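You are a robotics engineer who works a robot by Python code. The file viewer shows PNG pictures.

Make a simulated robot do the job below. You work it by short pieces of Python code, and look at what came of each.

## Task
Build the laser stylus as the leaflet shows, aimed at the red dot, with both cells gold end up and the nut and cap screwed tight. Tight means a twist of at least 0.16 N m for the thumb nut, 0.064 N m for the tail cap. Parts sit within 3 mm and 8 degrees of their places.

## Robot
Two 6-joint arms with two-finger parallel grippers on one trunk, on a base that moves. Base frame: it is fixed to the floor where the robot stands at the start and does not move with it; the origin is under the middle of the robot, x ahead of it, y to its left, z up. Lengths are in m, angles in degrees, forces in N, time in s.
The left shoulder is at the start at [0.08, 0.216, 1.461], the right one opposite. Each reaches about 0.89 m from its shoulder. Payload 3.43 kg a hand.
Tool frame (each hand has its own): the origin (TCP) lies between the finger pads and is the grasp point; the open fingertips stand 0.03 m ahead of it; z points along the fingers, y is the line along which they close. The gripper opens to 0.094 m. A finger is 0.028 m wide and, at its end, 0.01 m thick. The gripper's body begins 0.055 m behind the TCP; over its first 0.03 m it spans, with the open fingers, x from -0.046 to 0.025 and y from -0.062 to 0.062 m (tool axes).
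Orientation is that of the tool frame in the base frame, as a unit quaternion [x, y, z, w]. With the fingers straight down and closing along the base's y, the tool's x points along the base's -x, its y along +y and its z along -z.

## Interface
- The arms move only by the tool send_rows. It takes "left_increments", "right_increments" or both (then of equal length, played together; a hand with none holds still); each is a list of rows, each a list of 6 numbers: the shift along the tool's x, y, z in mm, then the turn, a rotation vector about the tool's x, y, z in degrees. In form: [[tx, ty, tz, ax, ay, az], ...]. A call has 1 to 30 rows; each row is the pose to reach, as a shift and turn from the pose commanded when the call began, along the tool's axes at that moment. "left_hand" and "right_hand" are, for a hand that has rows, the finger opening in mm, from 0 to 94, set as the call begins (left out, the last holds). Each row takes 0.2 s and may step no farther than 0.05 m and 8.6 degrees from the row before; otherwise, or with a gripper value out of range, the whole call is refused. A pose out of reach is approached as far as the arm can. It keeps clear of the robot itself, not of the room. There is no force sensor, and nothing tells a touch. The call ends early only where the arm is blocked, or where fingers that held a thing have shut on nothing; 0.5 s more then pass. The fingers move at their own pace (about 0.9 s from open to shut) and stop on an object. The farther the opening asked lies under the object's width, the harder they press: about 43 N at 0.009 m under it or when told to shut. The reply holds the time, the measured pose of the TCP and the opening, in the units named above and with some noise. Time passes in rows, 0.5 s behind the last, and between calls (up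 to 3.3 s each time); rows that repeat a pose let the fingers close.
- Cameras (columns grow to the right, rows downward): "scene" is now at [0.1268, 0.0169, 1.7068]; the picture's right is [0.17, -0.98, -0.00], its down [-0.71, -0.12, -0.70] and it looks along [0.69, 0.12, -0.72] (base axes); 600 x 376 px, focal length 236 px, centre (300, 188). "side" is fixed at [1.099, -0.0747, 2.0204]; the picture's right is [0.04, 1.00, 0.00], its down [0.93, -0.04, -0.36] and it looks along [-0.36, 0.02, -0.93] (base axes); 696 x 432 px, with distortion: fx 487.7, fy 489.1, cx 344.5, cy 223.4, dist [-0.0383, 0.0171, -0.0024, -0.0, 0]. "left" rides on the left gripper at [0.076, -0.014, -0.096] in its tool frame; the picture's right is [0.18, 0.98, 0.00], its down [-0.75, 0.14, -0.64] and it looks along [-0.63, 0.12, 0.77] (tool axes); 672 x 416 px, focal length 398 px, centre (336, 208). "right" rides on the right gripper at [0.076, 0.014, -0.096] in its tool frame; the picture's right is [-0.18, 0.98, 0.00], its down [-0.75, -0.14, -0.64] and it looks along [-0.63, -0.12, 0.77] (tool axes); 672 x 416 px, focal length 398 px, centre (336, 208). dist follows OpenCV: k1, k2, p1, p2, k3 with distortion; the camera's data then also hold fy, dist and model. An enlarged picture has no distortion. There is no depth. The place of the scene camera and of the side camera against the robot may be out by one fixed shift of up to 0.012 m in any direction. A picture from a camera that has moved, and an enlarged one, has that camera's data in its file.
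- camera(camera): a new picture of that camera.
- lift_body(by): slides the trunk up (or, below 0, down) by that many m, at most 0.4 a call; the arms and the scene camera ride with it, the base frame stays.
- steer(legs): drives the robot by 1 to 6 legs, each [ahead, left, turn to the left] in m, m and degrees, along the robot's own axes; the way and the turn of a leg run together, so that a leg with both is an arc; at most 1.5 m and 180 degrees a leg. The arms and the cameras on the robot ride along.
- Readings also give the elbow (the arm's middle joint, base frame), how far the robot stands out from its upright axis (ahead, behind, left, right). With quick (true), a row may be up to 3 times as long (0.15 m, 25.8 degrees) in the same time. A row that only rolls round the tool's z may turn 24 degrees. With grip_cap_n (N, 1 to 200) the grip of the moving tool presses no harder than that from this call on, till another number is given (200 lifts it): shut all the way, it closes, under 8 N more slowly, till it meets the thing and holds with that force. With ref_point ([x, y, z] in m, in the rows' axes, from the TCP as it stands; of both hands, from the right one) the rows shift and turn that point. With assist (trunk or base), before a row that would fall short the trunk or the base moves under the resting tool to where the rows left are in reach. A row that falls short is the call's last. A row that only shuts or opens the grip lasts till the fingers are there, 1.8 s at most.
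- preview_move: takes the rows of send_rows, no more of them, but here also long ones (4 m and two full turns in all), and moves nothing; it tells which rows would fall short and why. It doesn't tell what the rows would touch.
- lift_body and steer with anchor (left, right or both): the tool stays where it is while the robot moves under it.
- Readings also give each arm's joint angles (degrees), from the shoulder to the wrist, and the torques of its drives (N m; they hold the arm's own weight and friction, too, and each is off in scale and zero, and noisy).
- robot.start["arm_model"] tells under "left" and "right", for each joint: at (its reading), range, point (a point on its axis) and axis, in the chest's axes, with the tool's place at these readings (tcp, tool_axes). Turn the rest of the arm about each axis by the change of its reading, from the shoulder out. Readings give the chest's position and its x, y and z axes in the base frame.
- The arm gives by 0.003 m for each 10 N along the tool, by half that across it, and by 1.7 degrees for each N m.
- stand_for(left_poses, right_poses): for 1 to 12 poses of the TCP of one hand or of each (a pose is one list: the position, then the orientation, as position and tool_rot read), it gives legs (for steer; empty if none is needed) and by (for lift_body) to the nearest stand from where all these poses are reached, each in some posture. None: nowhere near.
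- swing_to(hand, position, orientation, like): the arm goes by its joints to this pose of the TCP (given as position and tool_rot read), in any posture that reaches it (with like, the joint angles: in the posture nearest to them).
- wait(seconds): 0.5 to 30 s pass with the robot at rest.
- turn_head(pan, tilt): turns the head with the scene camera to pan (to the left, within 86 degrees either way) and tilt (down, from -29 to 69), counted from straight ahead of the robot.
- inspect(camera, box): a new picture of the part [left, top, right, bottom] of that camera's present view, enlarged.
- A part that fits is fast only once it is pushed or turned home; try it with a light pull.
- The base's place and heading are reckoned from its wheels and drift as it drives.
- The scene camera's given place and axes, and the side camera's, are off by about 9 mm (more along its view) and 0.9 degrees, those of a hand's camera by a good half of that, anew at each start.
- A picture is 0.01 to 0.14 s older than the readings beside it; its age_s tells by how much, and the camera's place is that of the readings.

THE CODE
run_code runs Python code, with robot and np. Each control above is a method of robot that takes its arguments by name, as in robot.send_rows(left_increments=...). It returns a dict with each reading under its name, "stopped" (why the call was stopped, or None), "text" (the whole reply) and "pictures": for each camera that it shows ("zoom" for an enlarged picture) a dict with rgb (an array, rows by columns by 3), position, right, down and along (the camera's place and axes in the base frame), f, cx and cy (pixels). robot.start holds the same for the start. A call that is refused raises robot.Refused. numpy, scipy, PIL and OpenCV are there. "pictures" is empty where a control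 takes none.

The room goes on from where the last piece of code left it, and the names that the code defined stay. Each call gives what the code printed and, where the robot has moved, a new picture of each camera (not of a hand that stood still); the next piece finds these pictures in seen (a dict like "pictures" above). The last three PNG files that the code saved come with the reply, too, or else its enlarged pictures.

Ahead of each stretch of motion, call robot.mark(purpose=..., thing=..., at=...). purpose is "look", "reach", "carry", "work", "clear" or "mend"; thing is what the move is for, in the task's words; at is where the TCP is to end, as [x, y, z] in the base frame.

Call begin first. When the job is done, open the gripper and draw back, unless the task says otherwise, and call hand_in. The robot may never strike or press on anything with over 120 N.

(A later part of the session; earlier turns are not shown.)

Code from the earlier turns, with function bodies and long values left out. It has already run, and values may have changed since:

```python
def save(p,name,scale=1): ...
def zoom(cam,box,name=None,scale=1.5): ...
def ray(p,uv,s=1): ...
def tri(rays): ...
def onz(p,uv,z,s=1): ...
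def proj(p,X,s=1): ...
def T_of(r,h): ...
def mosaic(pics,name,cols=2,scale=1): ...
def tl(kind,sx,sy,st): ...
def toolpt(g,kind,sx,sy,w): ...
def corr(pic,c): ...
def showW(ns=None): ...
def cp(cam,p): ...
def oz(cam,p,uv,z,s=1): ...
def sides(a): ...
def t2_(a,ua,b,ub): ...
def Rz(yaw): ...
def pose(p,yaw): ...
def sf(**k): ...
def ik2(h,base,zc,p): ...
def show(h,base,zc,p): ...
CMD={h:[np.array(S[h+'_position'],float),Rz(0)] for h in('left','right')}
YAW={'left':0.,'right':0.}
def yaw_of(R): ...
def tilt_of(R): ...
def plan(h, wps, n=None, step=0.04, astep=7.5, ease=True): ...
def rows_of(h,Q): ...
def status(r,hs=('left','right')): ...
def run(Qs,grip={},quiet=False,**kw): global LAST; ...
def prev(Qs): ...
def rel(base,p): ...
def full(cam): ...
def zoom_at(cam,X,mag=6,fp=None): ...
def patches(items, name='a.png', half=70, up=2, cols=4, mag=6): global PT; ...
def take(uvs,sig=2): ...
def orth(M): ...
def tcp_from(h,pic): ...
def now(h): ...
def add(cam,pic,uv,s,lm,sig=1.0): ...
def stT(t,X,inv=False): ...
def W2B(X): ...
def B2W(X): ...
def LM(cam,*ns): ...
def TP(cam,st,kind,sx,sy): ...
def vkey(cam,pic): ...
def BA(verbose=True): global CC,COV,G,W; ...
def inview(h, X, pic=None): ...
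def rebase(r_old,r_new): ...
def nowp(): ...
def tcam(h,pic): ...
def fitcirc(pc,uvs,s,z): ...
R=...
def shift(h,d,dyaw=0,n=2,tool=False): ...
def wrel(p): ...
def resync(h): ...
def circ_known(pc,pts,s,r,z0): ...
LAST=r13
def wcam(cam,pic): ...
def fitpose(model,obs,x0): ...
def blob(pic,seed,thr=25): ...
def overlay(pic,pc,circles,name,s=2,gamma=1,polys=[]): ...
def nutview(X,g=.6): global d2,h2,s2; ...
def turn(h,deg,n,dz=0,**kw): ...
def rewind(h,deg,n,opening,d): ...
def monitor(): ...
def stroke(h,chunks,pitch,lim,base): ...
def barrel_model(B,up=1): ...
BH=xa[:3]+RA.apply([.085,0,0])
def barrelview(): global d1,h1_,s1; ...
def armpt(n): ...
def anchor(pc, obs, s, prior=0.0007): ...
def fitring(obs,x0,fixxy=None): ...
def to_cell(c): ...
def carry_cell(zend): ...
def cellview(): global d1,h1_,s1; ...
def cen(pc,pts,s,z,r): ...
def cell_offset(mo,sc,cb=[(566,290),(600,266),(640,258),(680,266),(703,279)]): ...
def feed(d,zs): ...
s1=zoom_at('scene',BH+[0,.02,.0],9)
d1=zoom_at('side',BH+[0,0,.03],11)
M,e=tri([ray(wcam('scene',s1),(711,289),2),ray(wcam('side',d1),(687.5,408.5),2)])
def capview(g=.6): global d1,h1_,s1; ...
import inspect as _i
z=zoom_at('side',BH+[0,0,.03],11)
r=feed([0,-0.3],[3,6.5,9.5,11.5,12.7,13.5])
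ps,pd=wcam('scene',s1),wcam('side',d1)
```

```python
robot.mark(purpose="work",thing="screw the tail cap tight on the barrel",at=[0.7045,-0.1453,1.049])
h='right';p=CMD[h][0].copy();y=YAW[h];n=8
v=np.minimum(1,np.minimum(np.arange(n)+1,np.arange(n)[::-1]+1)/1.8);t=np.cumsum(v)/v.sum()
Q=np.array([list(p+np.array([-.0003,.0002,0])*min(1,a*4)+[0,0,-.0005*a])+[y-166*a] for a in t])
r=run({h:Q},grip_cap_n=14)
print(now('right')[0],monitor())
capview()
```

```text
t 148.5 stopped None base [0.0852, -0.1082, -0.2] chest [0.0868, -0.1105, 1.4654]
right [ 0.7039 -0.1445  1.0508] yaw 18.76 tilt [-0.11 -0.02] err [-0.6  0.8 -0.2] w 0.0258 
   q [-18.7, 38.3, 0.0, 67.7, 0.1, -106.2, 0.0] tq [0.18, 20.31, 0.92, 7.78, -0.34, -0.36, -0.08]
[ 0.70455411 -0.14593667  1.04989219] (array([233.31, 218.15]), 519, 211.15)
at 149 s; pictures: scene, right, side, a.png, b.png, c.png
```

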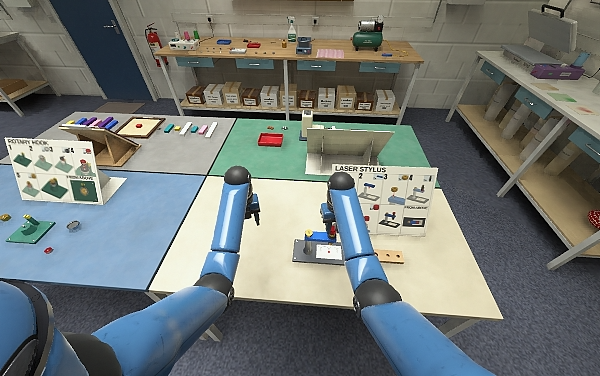

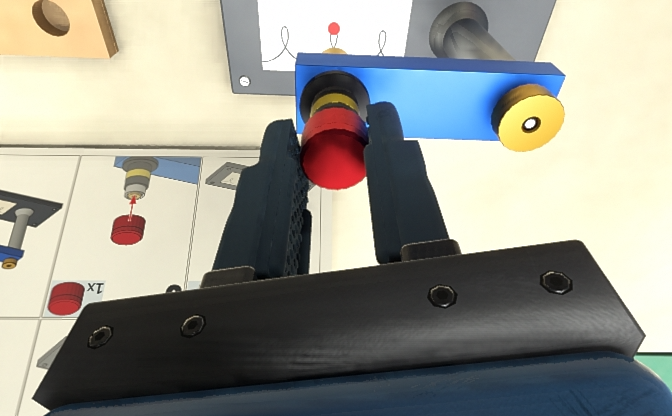

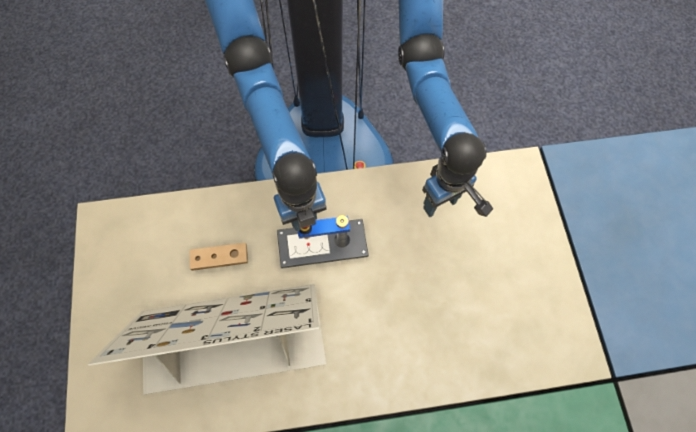

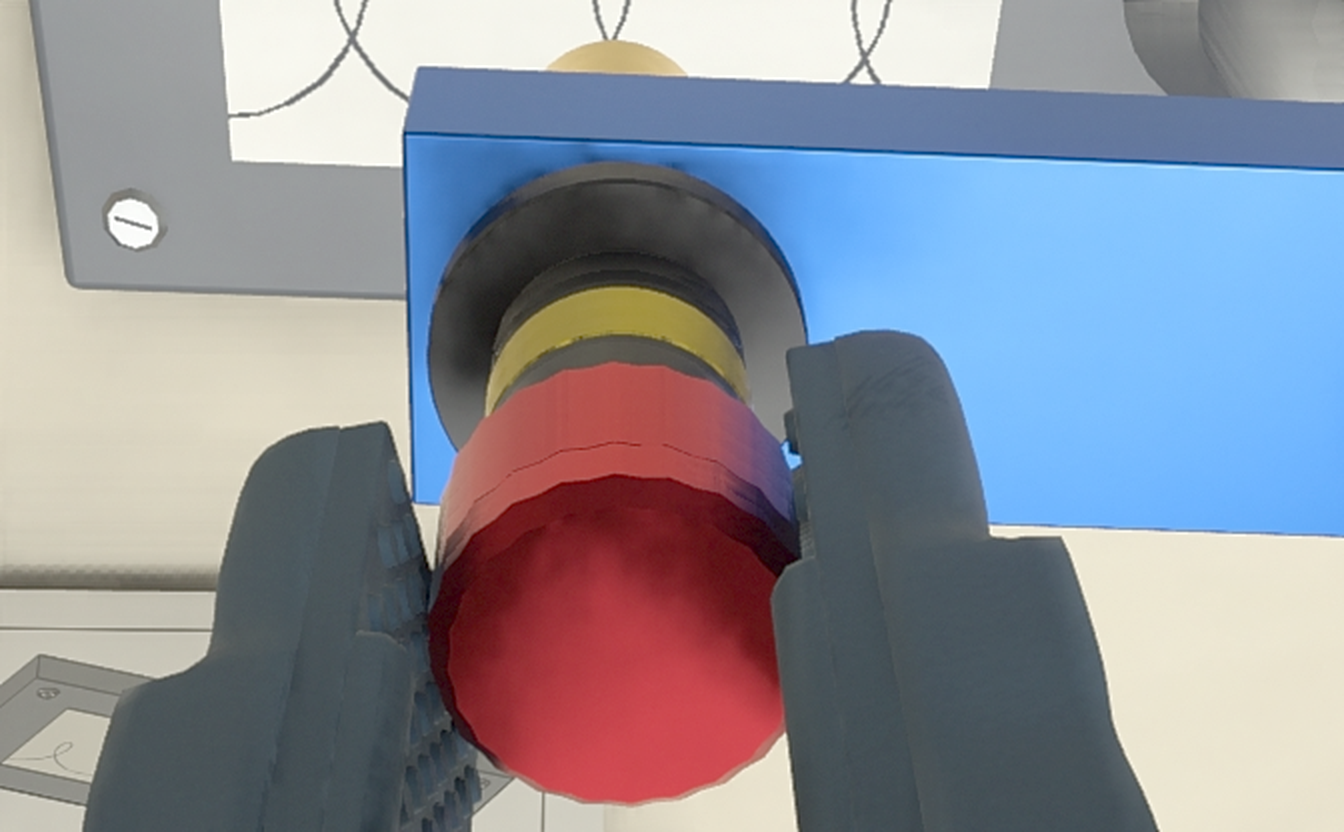

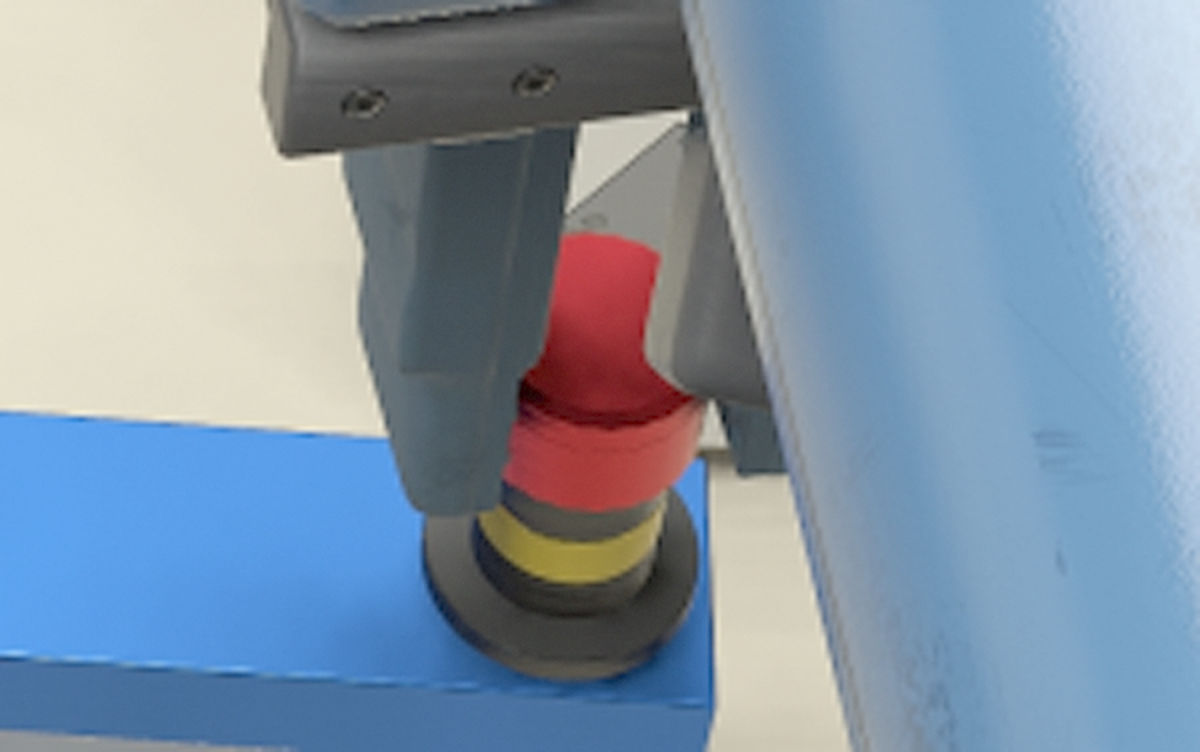

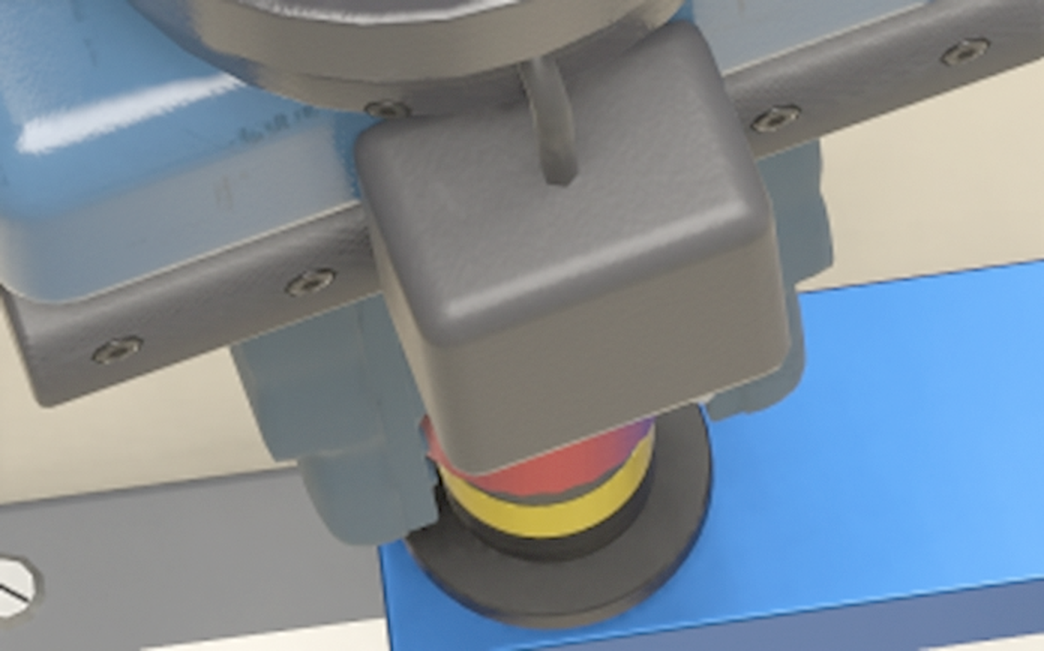

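```python
p=CMD[h][0].copy();y=YAW[h]
Q=np.array([list(p+np.array([-.0002,0,-.0011])*min(1,a*4)+[0,0,-.0006*a])+[y-166*a] for a in t])
r=run({h:Q})
print(now('right')[0],monitor())
capview()
```

```text
t 150.5 stopped None base [0.0852, -0.1082, -0.2] chest [0.087, -0.1108, 1.4654]
right [ 0.7044 -0.1455  1.0494] yaw -147.59 tilt [-0.13  0.44] err [ 0.1 -0.2  0.1] w 0.0258 
   q [-18.6, 38.1, 0.0, 67.9, 0.4, -106.1, 166.2] tq [-1.1, 21.86, 1.26, 7.42, -0.29, -0.35, 0.0]
[ 0.70434744 -0.14467983  1.05014956] (array([229.96, 198.74]), 755, 213.19)
at 150 s; pictures: scene, right, side, a.png, b.png, c.png
```

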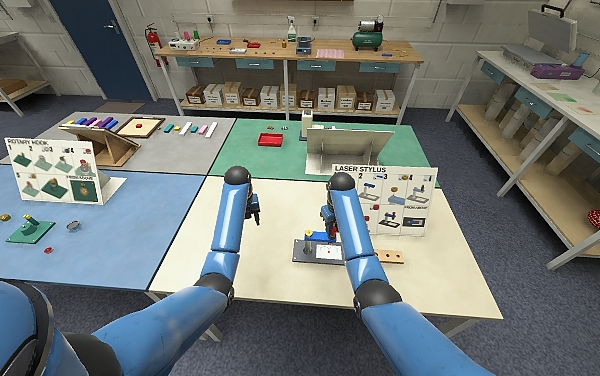

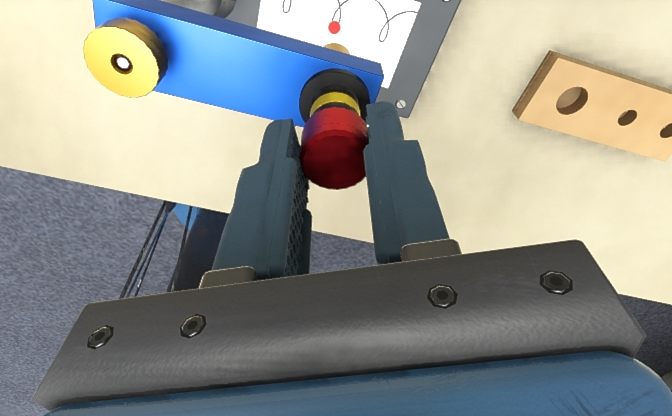

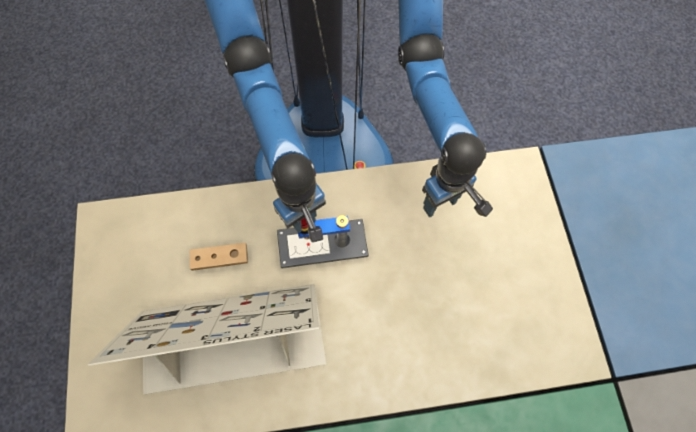

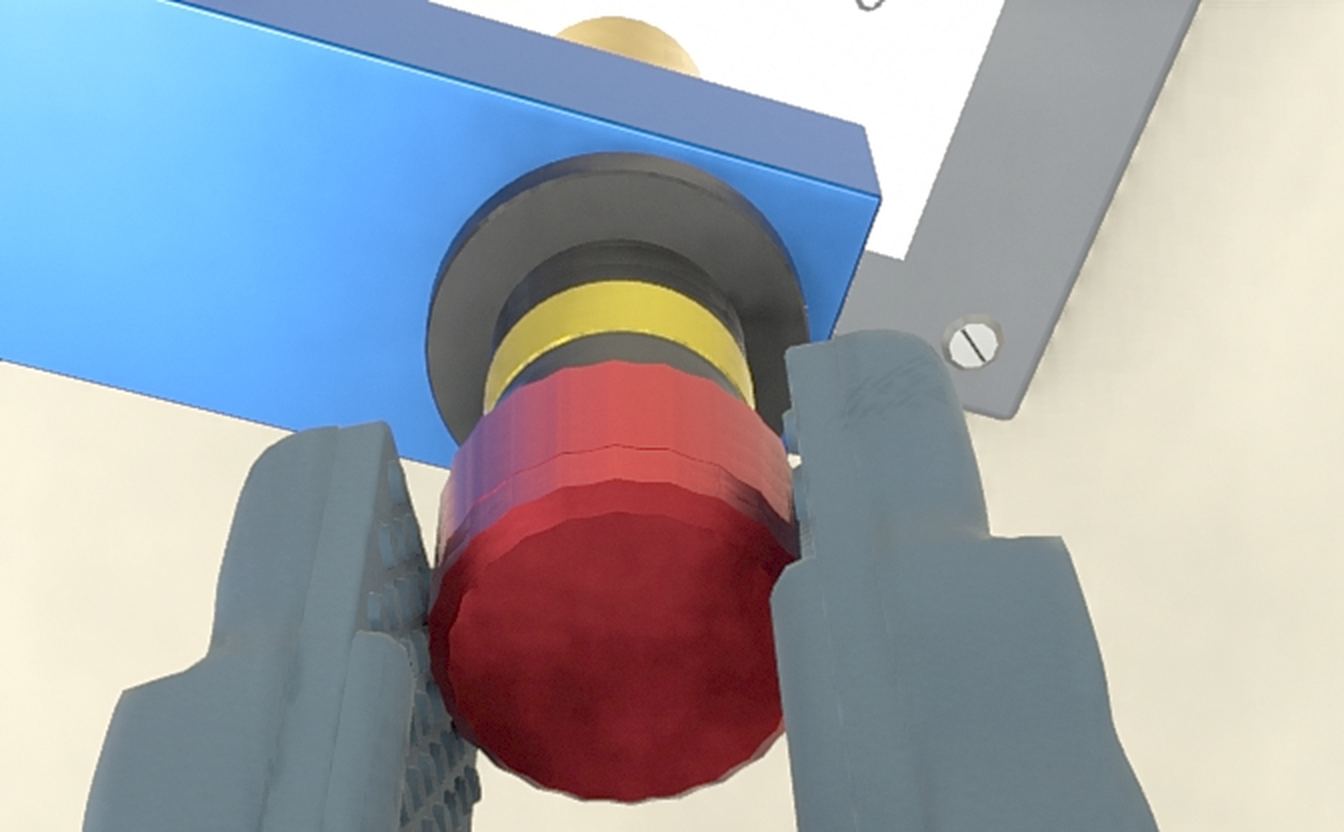

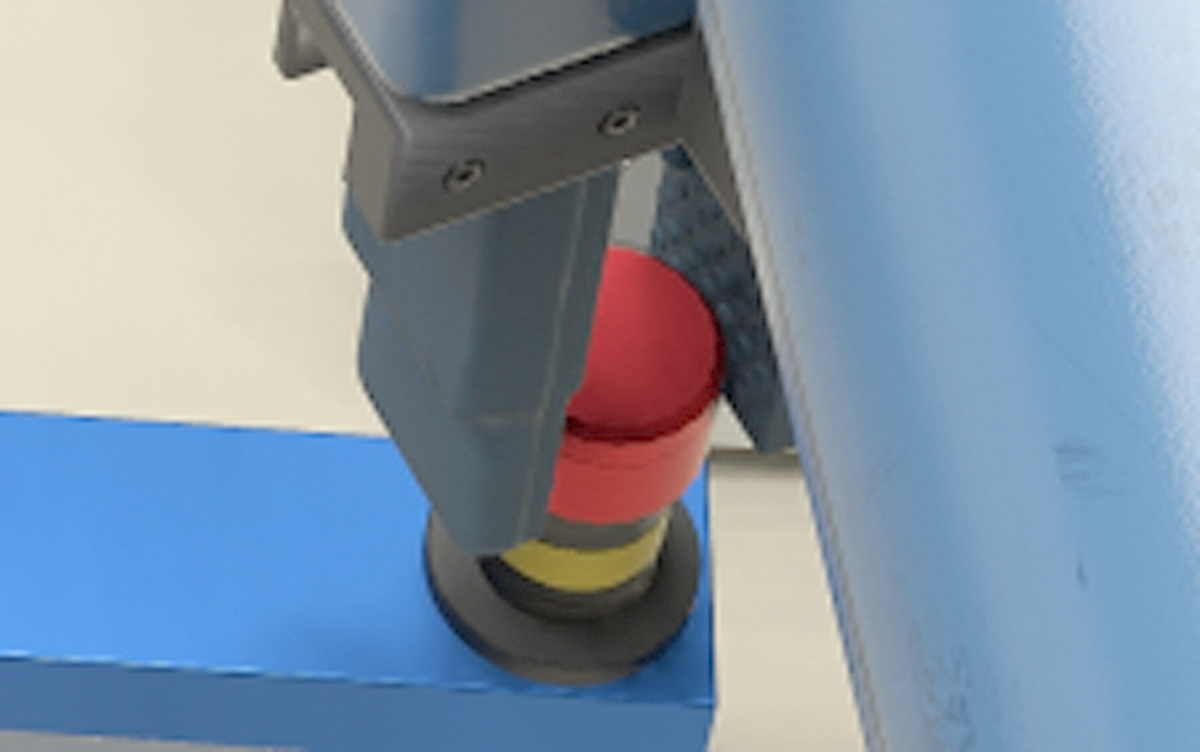

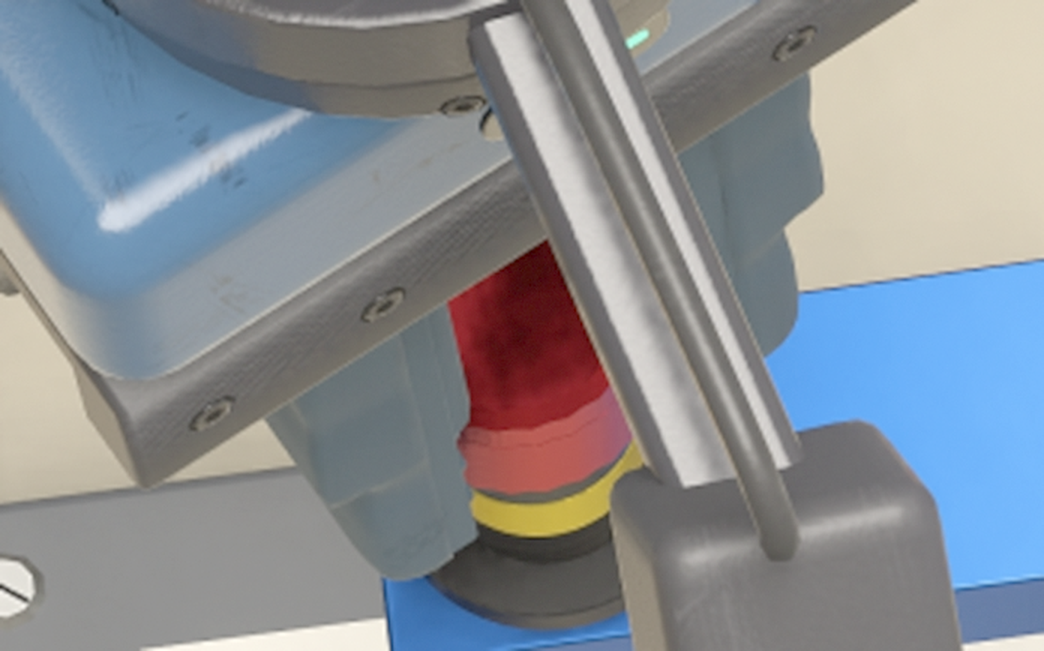

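```python
r=rewind('right',332,15,38,[0,0,-2.5])
capview()
```

```text
t 155.2 stopped None base [0.0852, -0.1082, -0.2] chest [0.0868, -0.1108, 1.4654]
right [ 0.7046 -0.1449  1.0472] yaw -175.53 tilt [-0.11 -0.23] err [0.3 0.4 0.4] w 0.0383 
   q [-18.8, 38.0, 0.0, 67.4, -0.1, -105.7, -165.9] tq [-1.18, 19.61, 1.26, 7.42, -0.24, -0.28, -0.12]
at 155 s; pictures: scene, right, side, a.png, b.png, c.png
```

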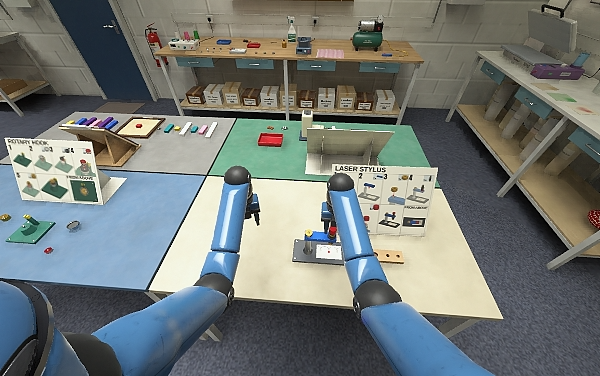

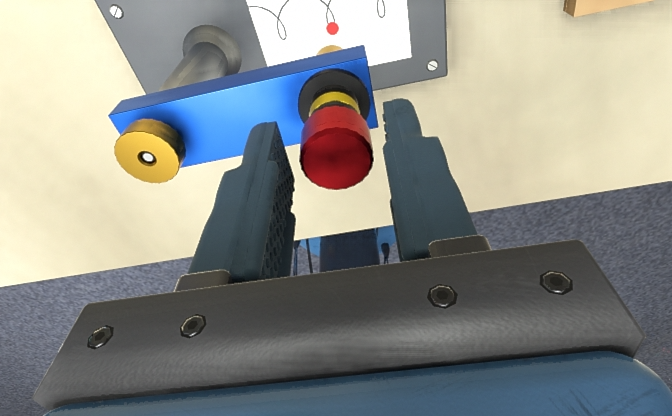

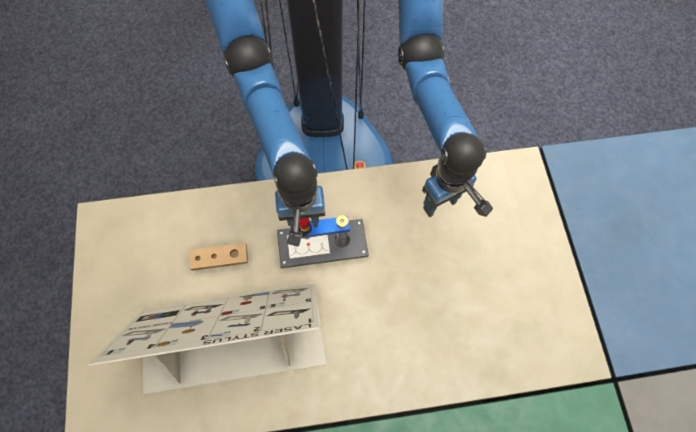

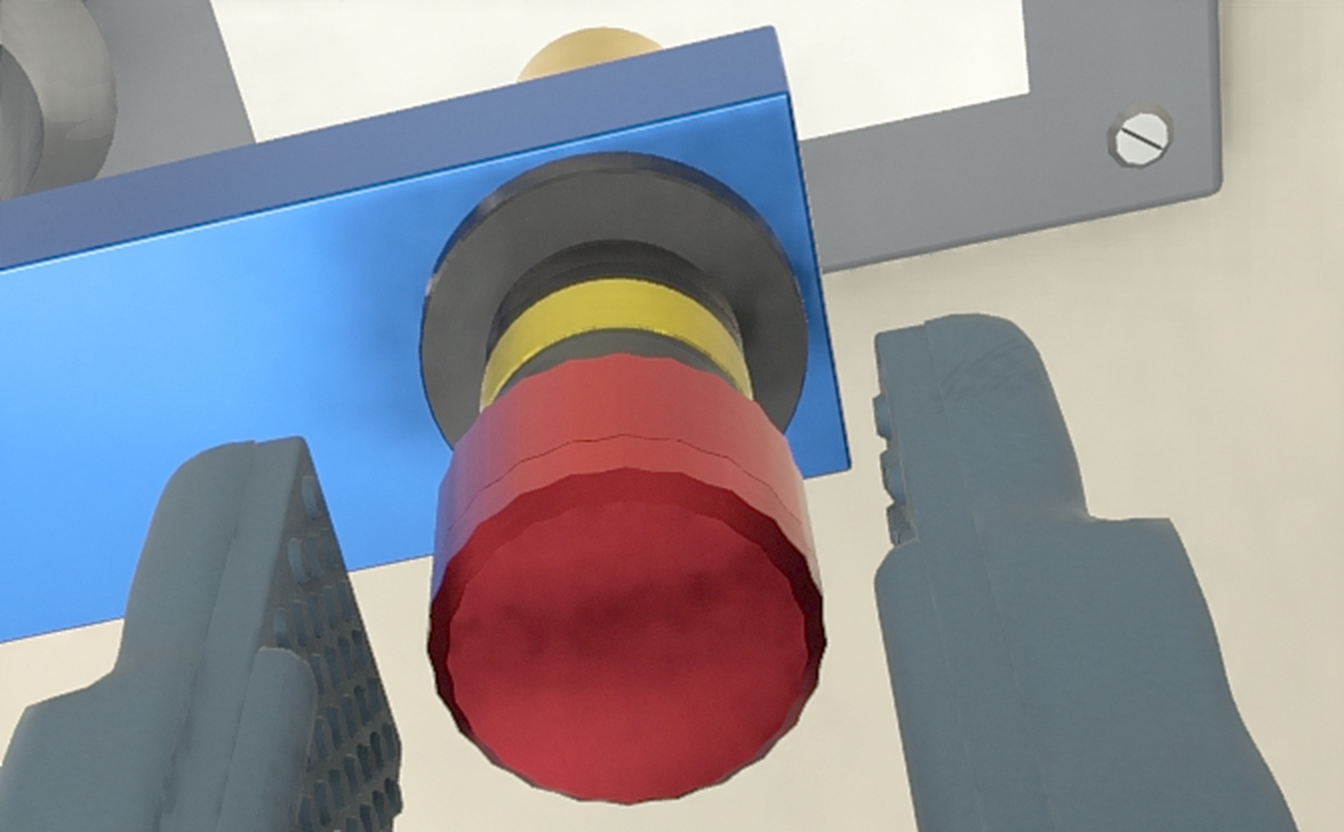

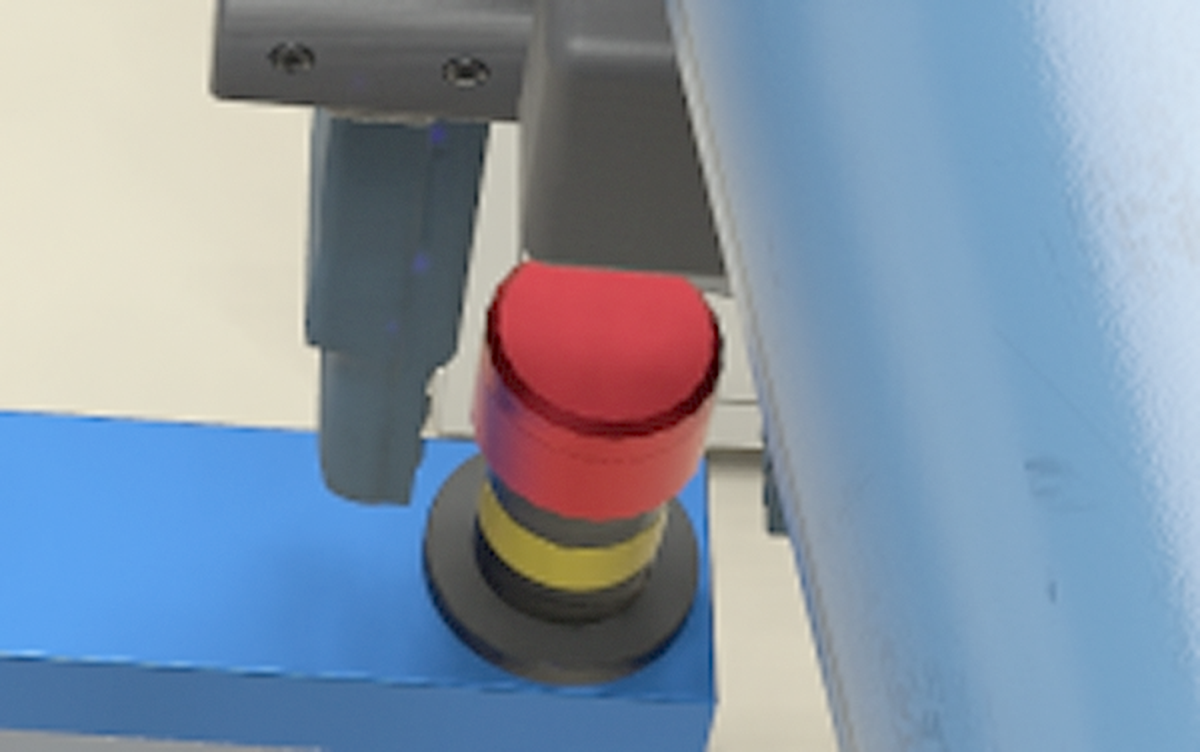

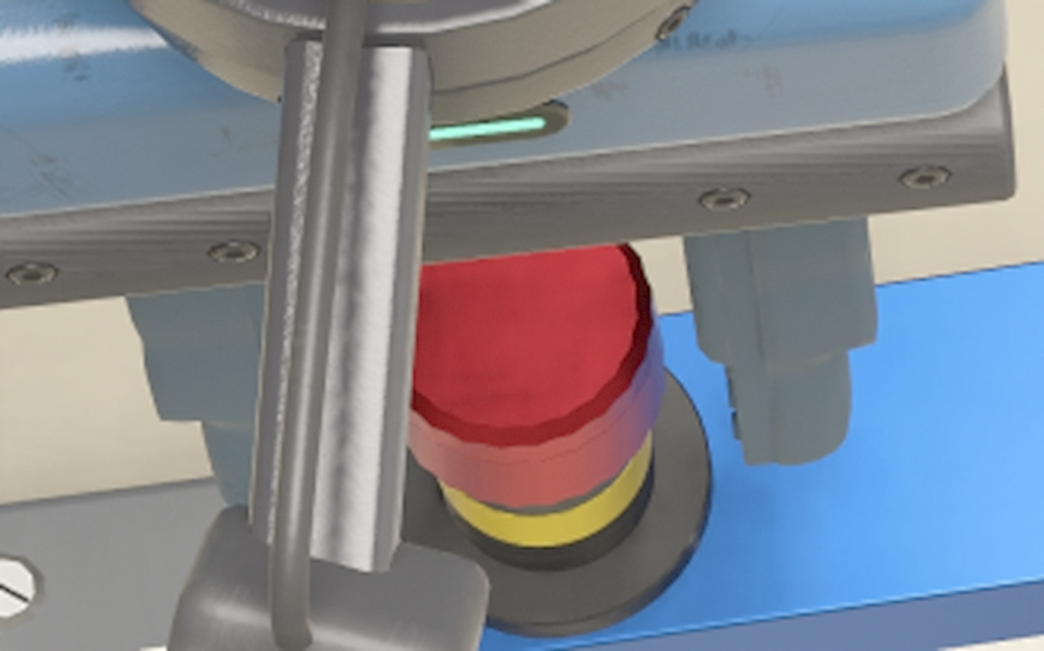

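```python
r=run({h:shift(h,[0.3,-0.2,0],n=1)},grip={h:0})
def capshot(): return zoom('right',[280,90,390,200])
shots=[capshot()]
def stroke2(chunks,pitch=1.0,lim=0.16,base=-0.12):
    for deg,n in chunks:
        r=turn('right',deg,n,dz=pitch*deg/360,quiet=True);tq=r['right_joint torques']
        ym=yaw_of(R.from_quat(r['right_tool_rot'])) if 'R' in globals() and hasattr(R,'from_quat') else None
        print('cmd yaw',YAW['right'],'q7',r['right_joint angles'][6],'tq',tq,'pos',r['right_position'],'w',r['right_gripper_width'],r['stopped'])
        shots.append(capshot())
        if r['stopped'] or tq[6]-base>lim: return False
    return True
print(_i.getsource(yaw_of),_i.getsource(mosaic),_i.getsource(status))
```

```text
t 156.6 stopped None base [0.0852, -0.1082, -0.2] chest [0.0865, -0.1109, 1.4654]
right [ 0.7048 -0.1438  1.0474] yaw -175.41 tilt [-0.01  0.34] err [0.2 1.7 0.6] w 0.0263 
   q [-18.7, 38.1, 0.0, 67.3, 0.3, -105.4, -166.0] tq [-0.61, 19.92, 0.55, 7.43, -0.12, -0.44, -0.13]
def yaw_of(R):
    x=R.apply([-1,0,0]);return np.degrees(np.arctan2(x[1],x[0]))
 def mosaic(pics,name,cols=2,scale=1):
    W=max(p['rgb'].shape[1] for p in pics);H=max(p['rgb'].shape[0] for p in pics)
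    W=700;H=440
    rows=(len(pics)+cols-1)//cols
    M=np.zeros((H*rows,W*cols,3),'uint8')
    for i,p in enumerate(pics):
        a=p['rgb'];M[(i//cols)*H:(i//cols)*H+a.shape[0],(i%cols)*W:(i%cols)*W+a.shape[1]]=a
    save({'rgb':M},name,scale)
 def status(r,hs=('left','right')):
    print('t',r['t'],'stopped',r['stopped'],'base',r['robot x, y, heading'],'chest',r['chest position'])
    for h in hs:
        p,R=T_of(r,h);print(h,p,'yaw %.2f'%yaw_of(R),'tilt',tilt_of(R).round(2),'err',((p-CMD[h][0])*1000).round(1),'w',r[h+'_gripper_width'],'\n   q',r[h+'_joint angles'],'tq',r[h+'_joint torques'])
at 157 s; pictures: scene, right, side, 660_zoom.png
```

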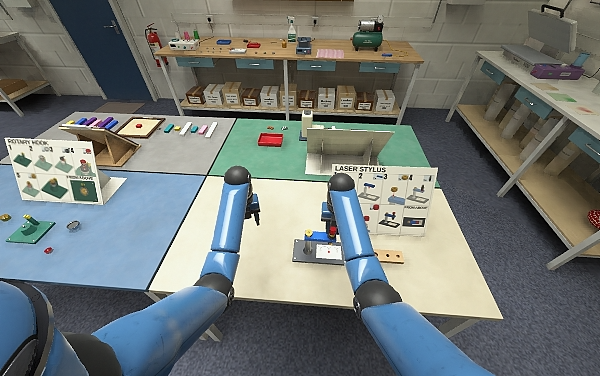

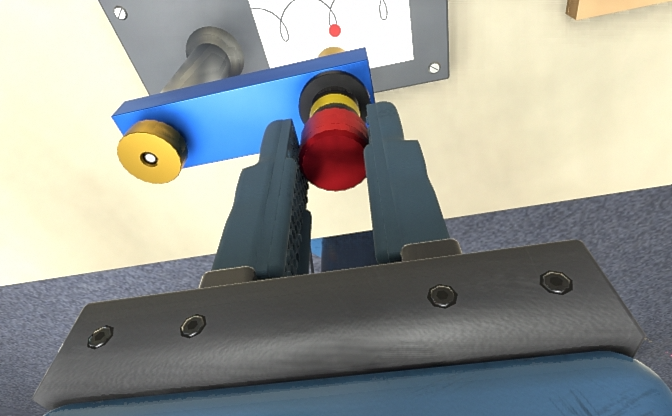

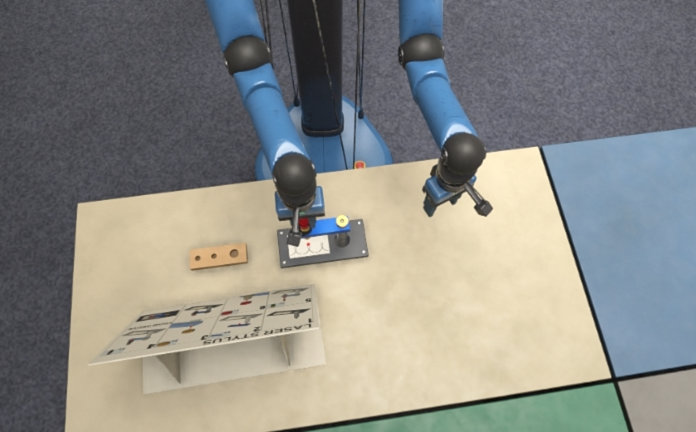

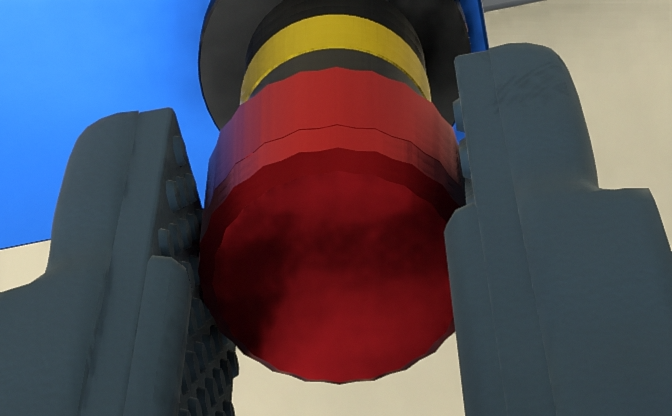

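```python
def stroke2(chunks,pitch=1.0,lim=0.17,base=-0.12):
    for deg,n in chunks:
        r=turn('right',deg,n,dz=pitch*deg/360,quiet=True);tq=r['right_joint torques']
        p,Rr=T_of(r,'right');lag=(yaw_of(Rr)-YAW['right']+180)%360-180
        print('cmd yaw',YAW['right'],'lag %.2f'%lag,'q7',r['right_joint angles'][6],'tq',tq,'pos',r['right_position'],'w',r['right_gripper_width'],r['stopped'])
        shots.append(capshot())
        if r['stopped'] or tq[6]-base>lim: return False
    return True
print(stroke2([(-110,6),(-111,6),(-111,6)]))
def showshots(k=4):
    mosaic([{'rgb':np.clip(255*(s['rgb']/255.)**.55,0,255).astype('uint8')} for s in shots[-k:]],'a.png')
capview();showshots()
```

```text
cmd yaw 74.5 lag -0.03 q7 -55.9 tq [-0.78, 19.73, 0.74, 5.93, -0.18, -0.32, -0.09] pos [0.7044, -0.1439, 1.047] w 0.0263 None
cmd yaw -36.5 lag 0.03 q7 55.0 tq [-0.14, 19.39, 1.24, 7.31, -0.26, -0.34, -0.15] pos [0.7048, -0.1446, 1.0449] w 0.0263 None
cmd yaw -147.5 lag -0.09 q7 166.2 tq [1.23, 20.65, 1.05, 7.29, -0.65, -0.33, -0.23] pos [0.7039, -0.1458, 1.046] w 0.0262 None
True
at 162 s; pictures: scene, right, side, b.png, c.png, a.png
```

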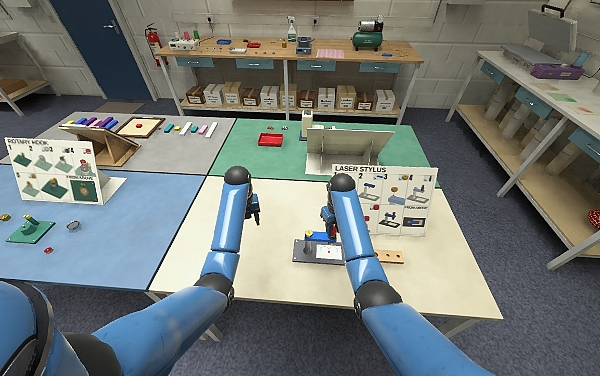

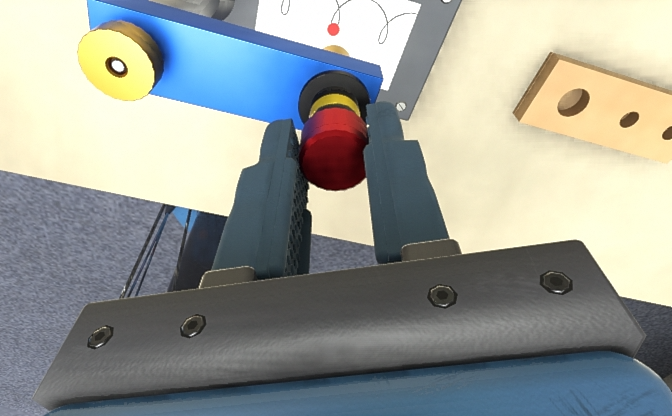

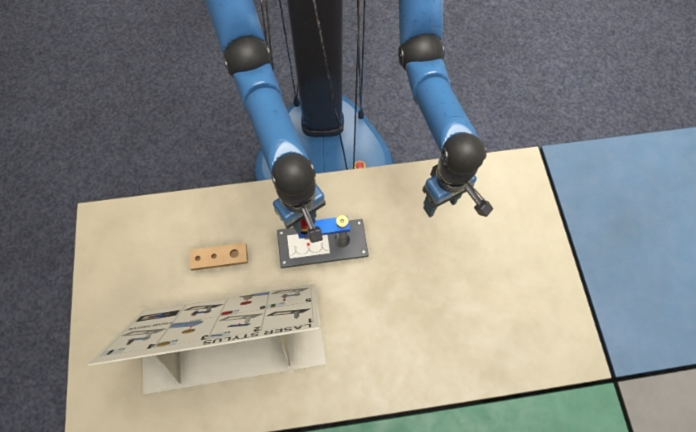

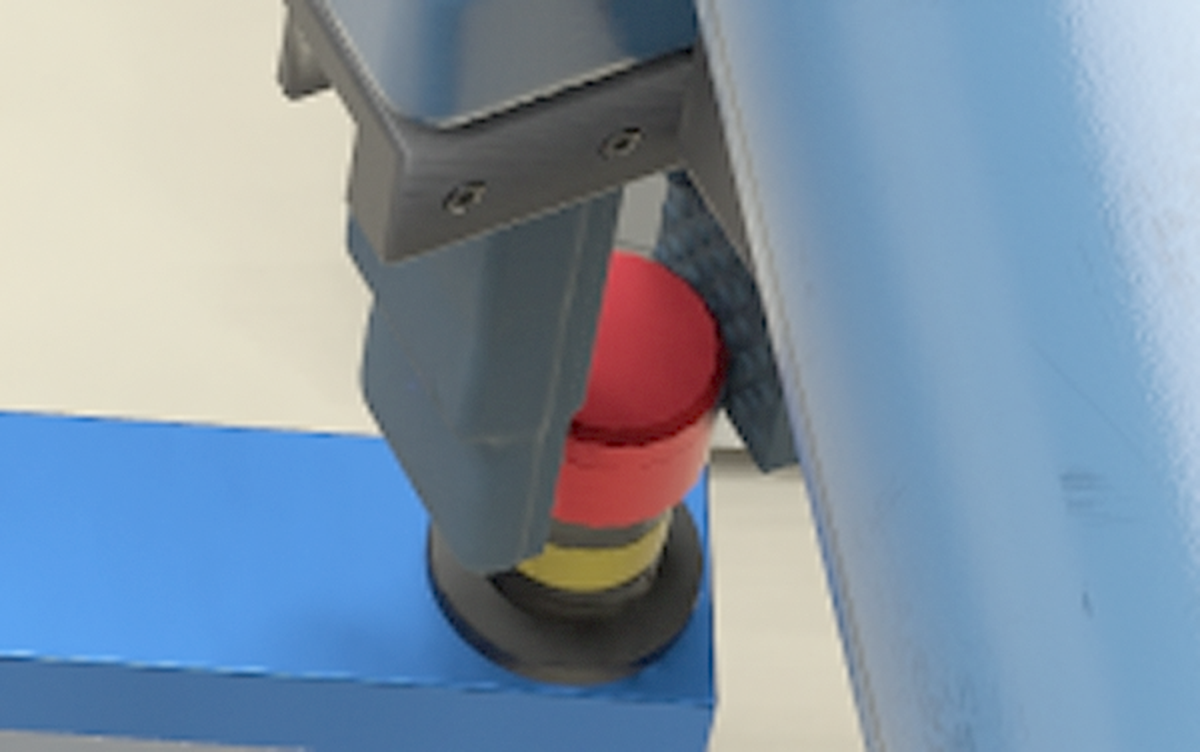

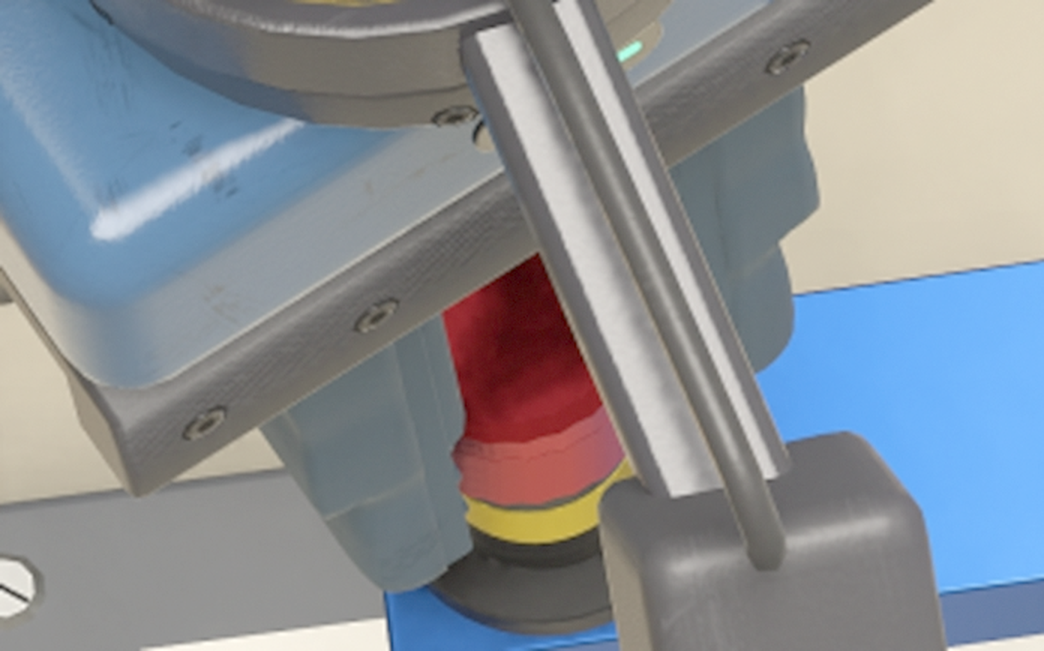

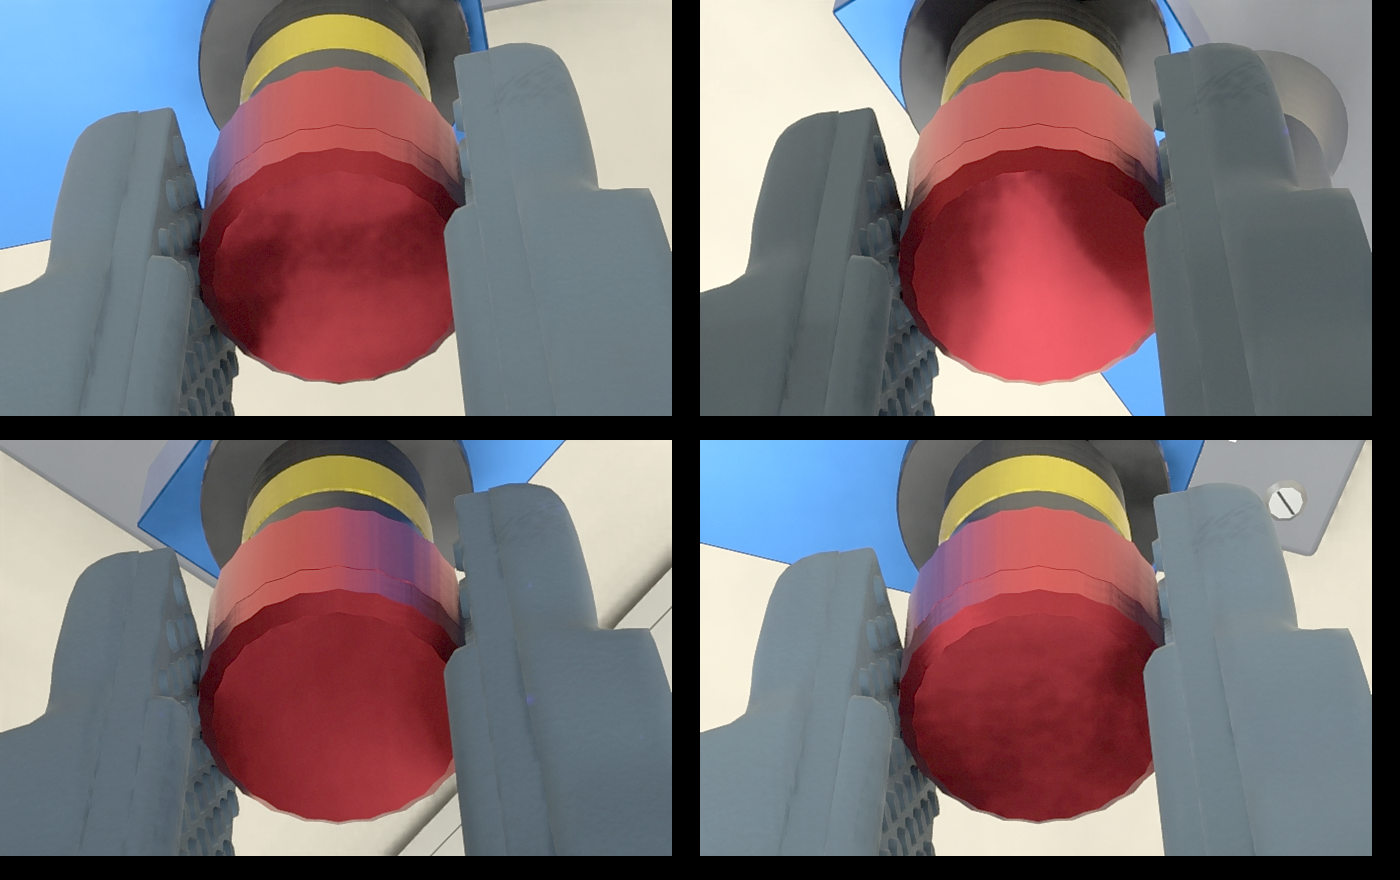

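```python
r=rewind('right',332,15,38,[0,0,0])
r=run({h:shift(h,[0,0,0],n=1)},grip={h:0})
shots=[capshot()]
print(stroke2([(-110,6),(-111,6),(-111,6)]))
capview();showshots()
```

```text
t 166.2 stopped None base [0.0852, -0.1082, -0.2] chest [0.0869, -0.1108, 1.4654]
right [ 0.7041 -0.1453  1.0459] yaw -175.19 tilt [0. 0.] err [-0.5  0.2  0. ] w 0.0381 
   q [-18.7, 37.9, 0.0, 67.5, 0.0, -105.5, -166.3] tq [-1.33, 20.66, 0.49, 7.1, -0.17, -0.32, -0.08]
t 167.8 stopped None base [0.0852, -0.1082, -0.2] chest [0.0867, -0.1108, 1.4654]
right [ 0.7046 -0.1462  1.0468] yaw -175.53 tilt [-0.11 -0.12] err [-0.  -0.7  0.9] w 0.0259 
   q [-18.7, 38.0, 0.0, 67.3, 0.0, -105.5, -165.8] tq [-1.17, 19.86, 1.48, 6.66, -0.11, -0.4, -0.06]
cmd yaw 74.5 lag -0.19 q7 -55.7 tq [0.14, 20.24, 1.31, 6.66, -0.27, -0.14, -0.13] pos [0.7048, -0.1458, 1.0466] w 0.0259 None
cmd yaw -36.5 lag -0.12 q7 55.1 tq [-0.43, 18.25, 0.98, 6.58, -0.67, -0.79, -0.12] pos [0.7055, -0.1451, 1.0455] w 0.0259 None
cmd yaw -147.5 lag -0.09 q7 166.1 tq [0.2, 19.14, 1.27, 6.97, -0.63, -0.43, -0.12] pos [0.7037, -0.1461, 1.0443] w 0.0259 None
True
at 172 s; pictures: scene, side, b.png, c.png, a.png
```

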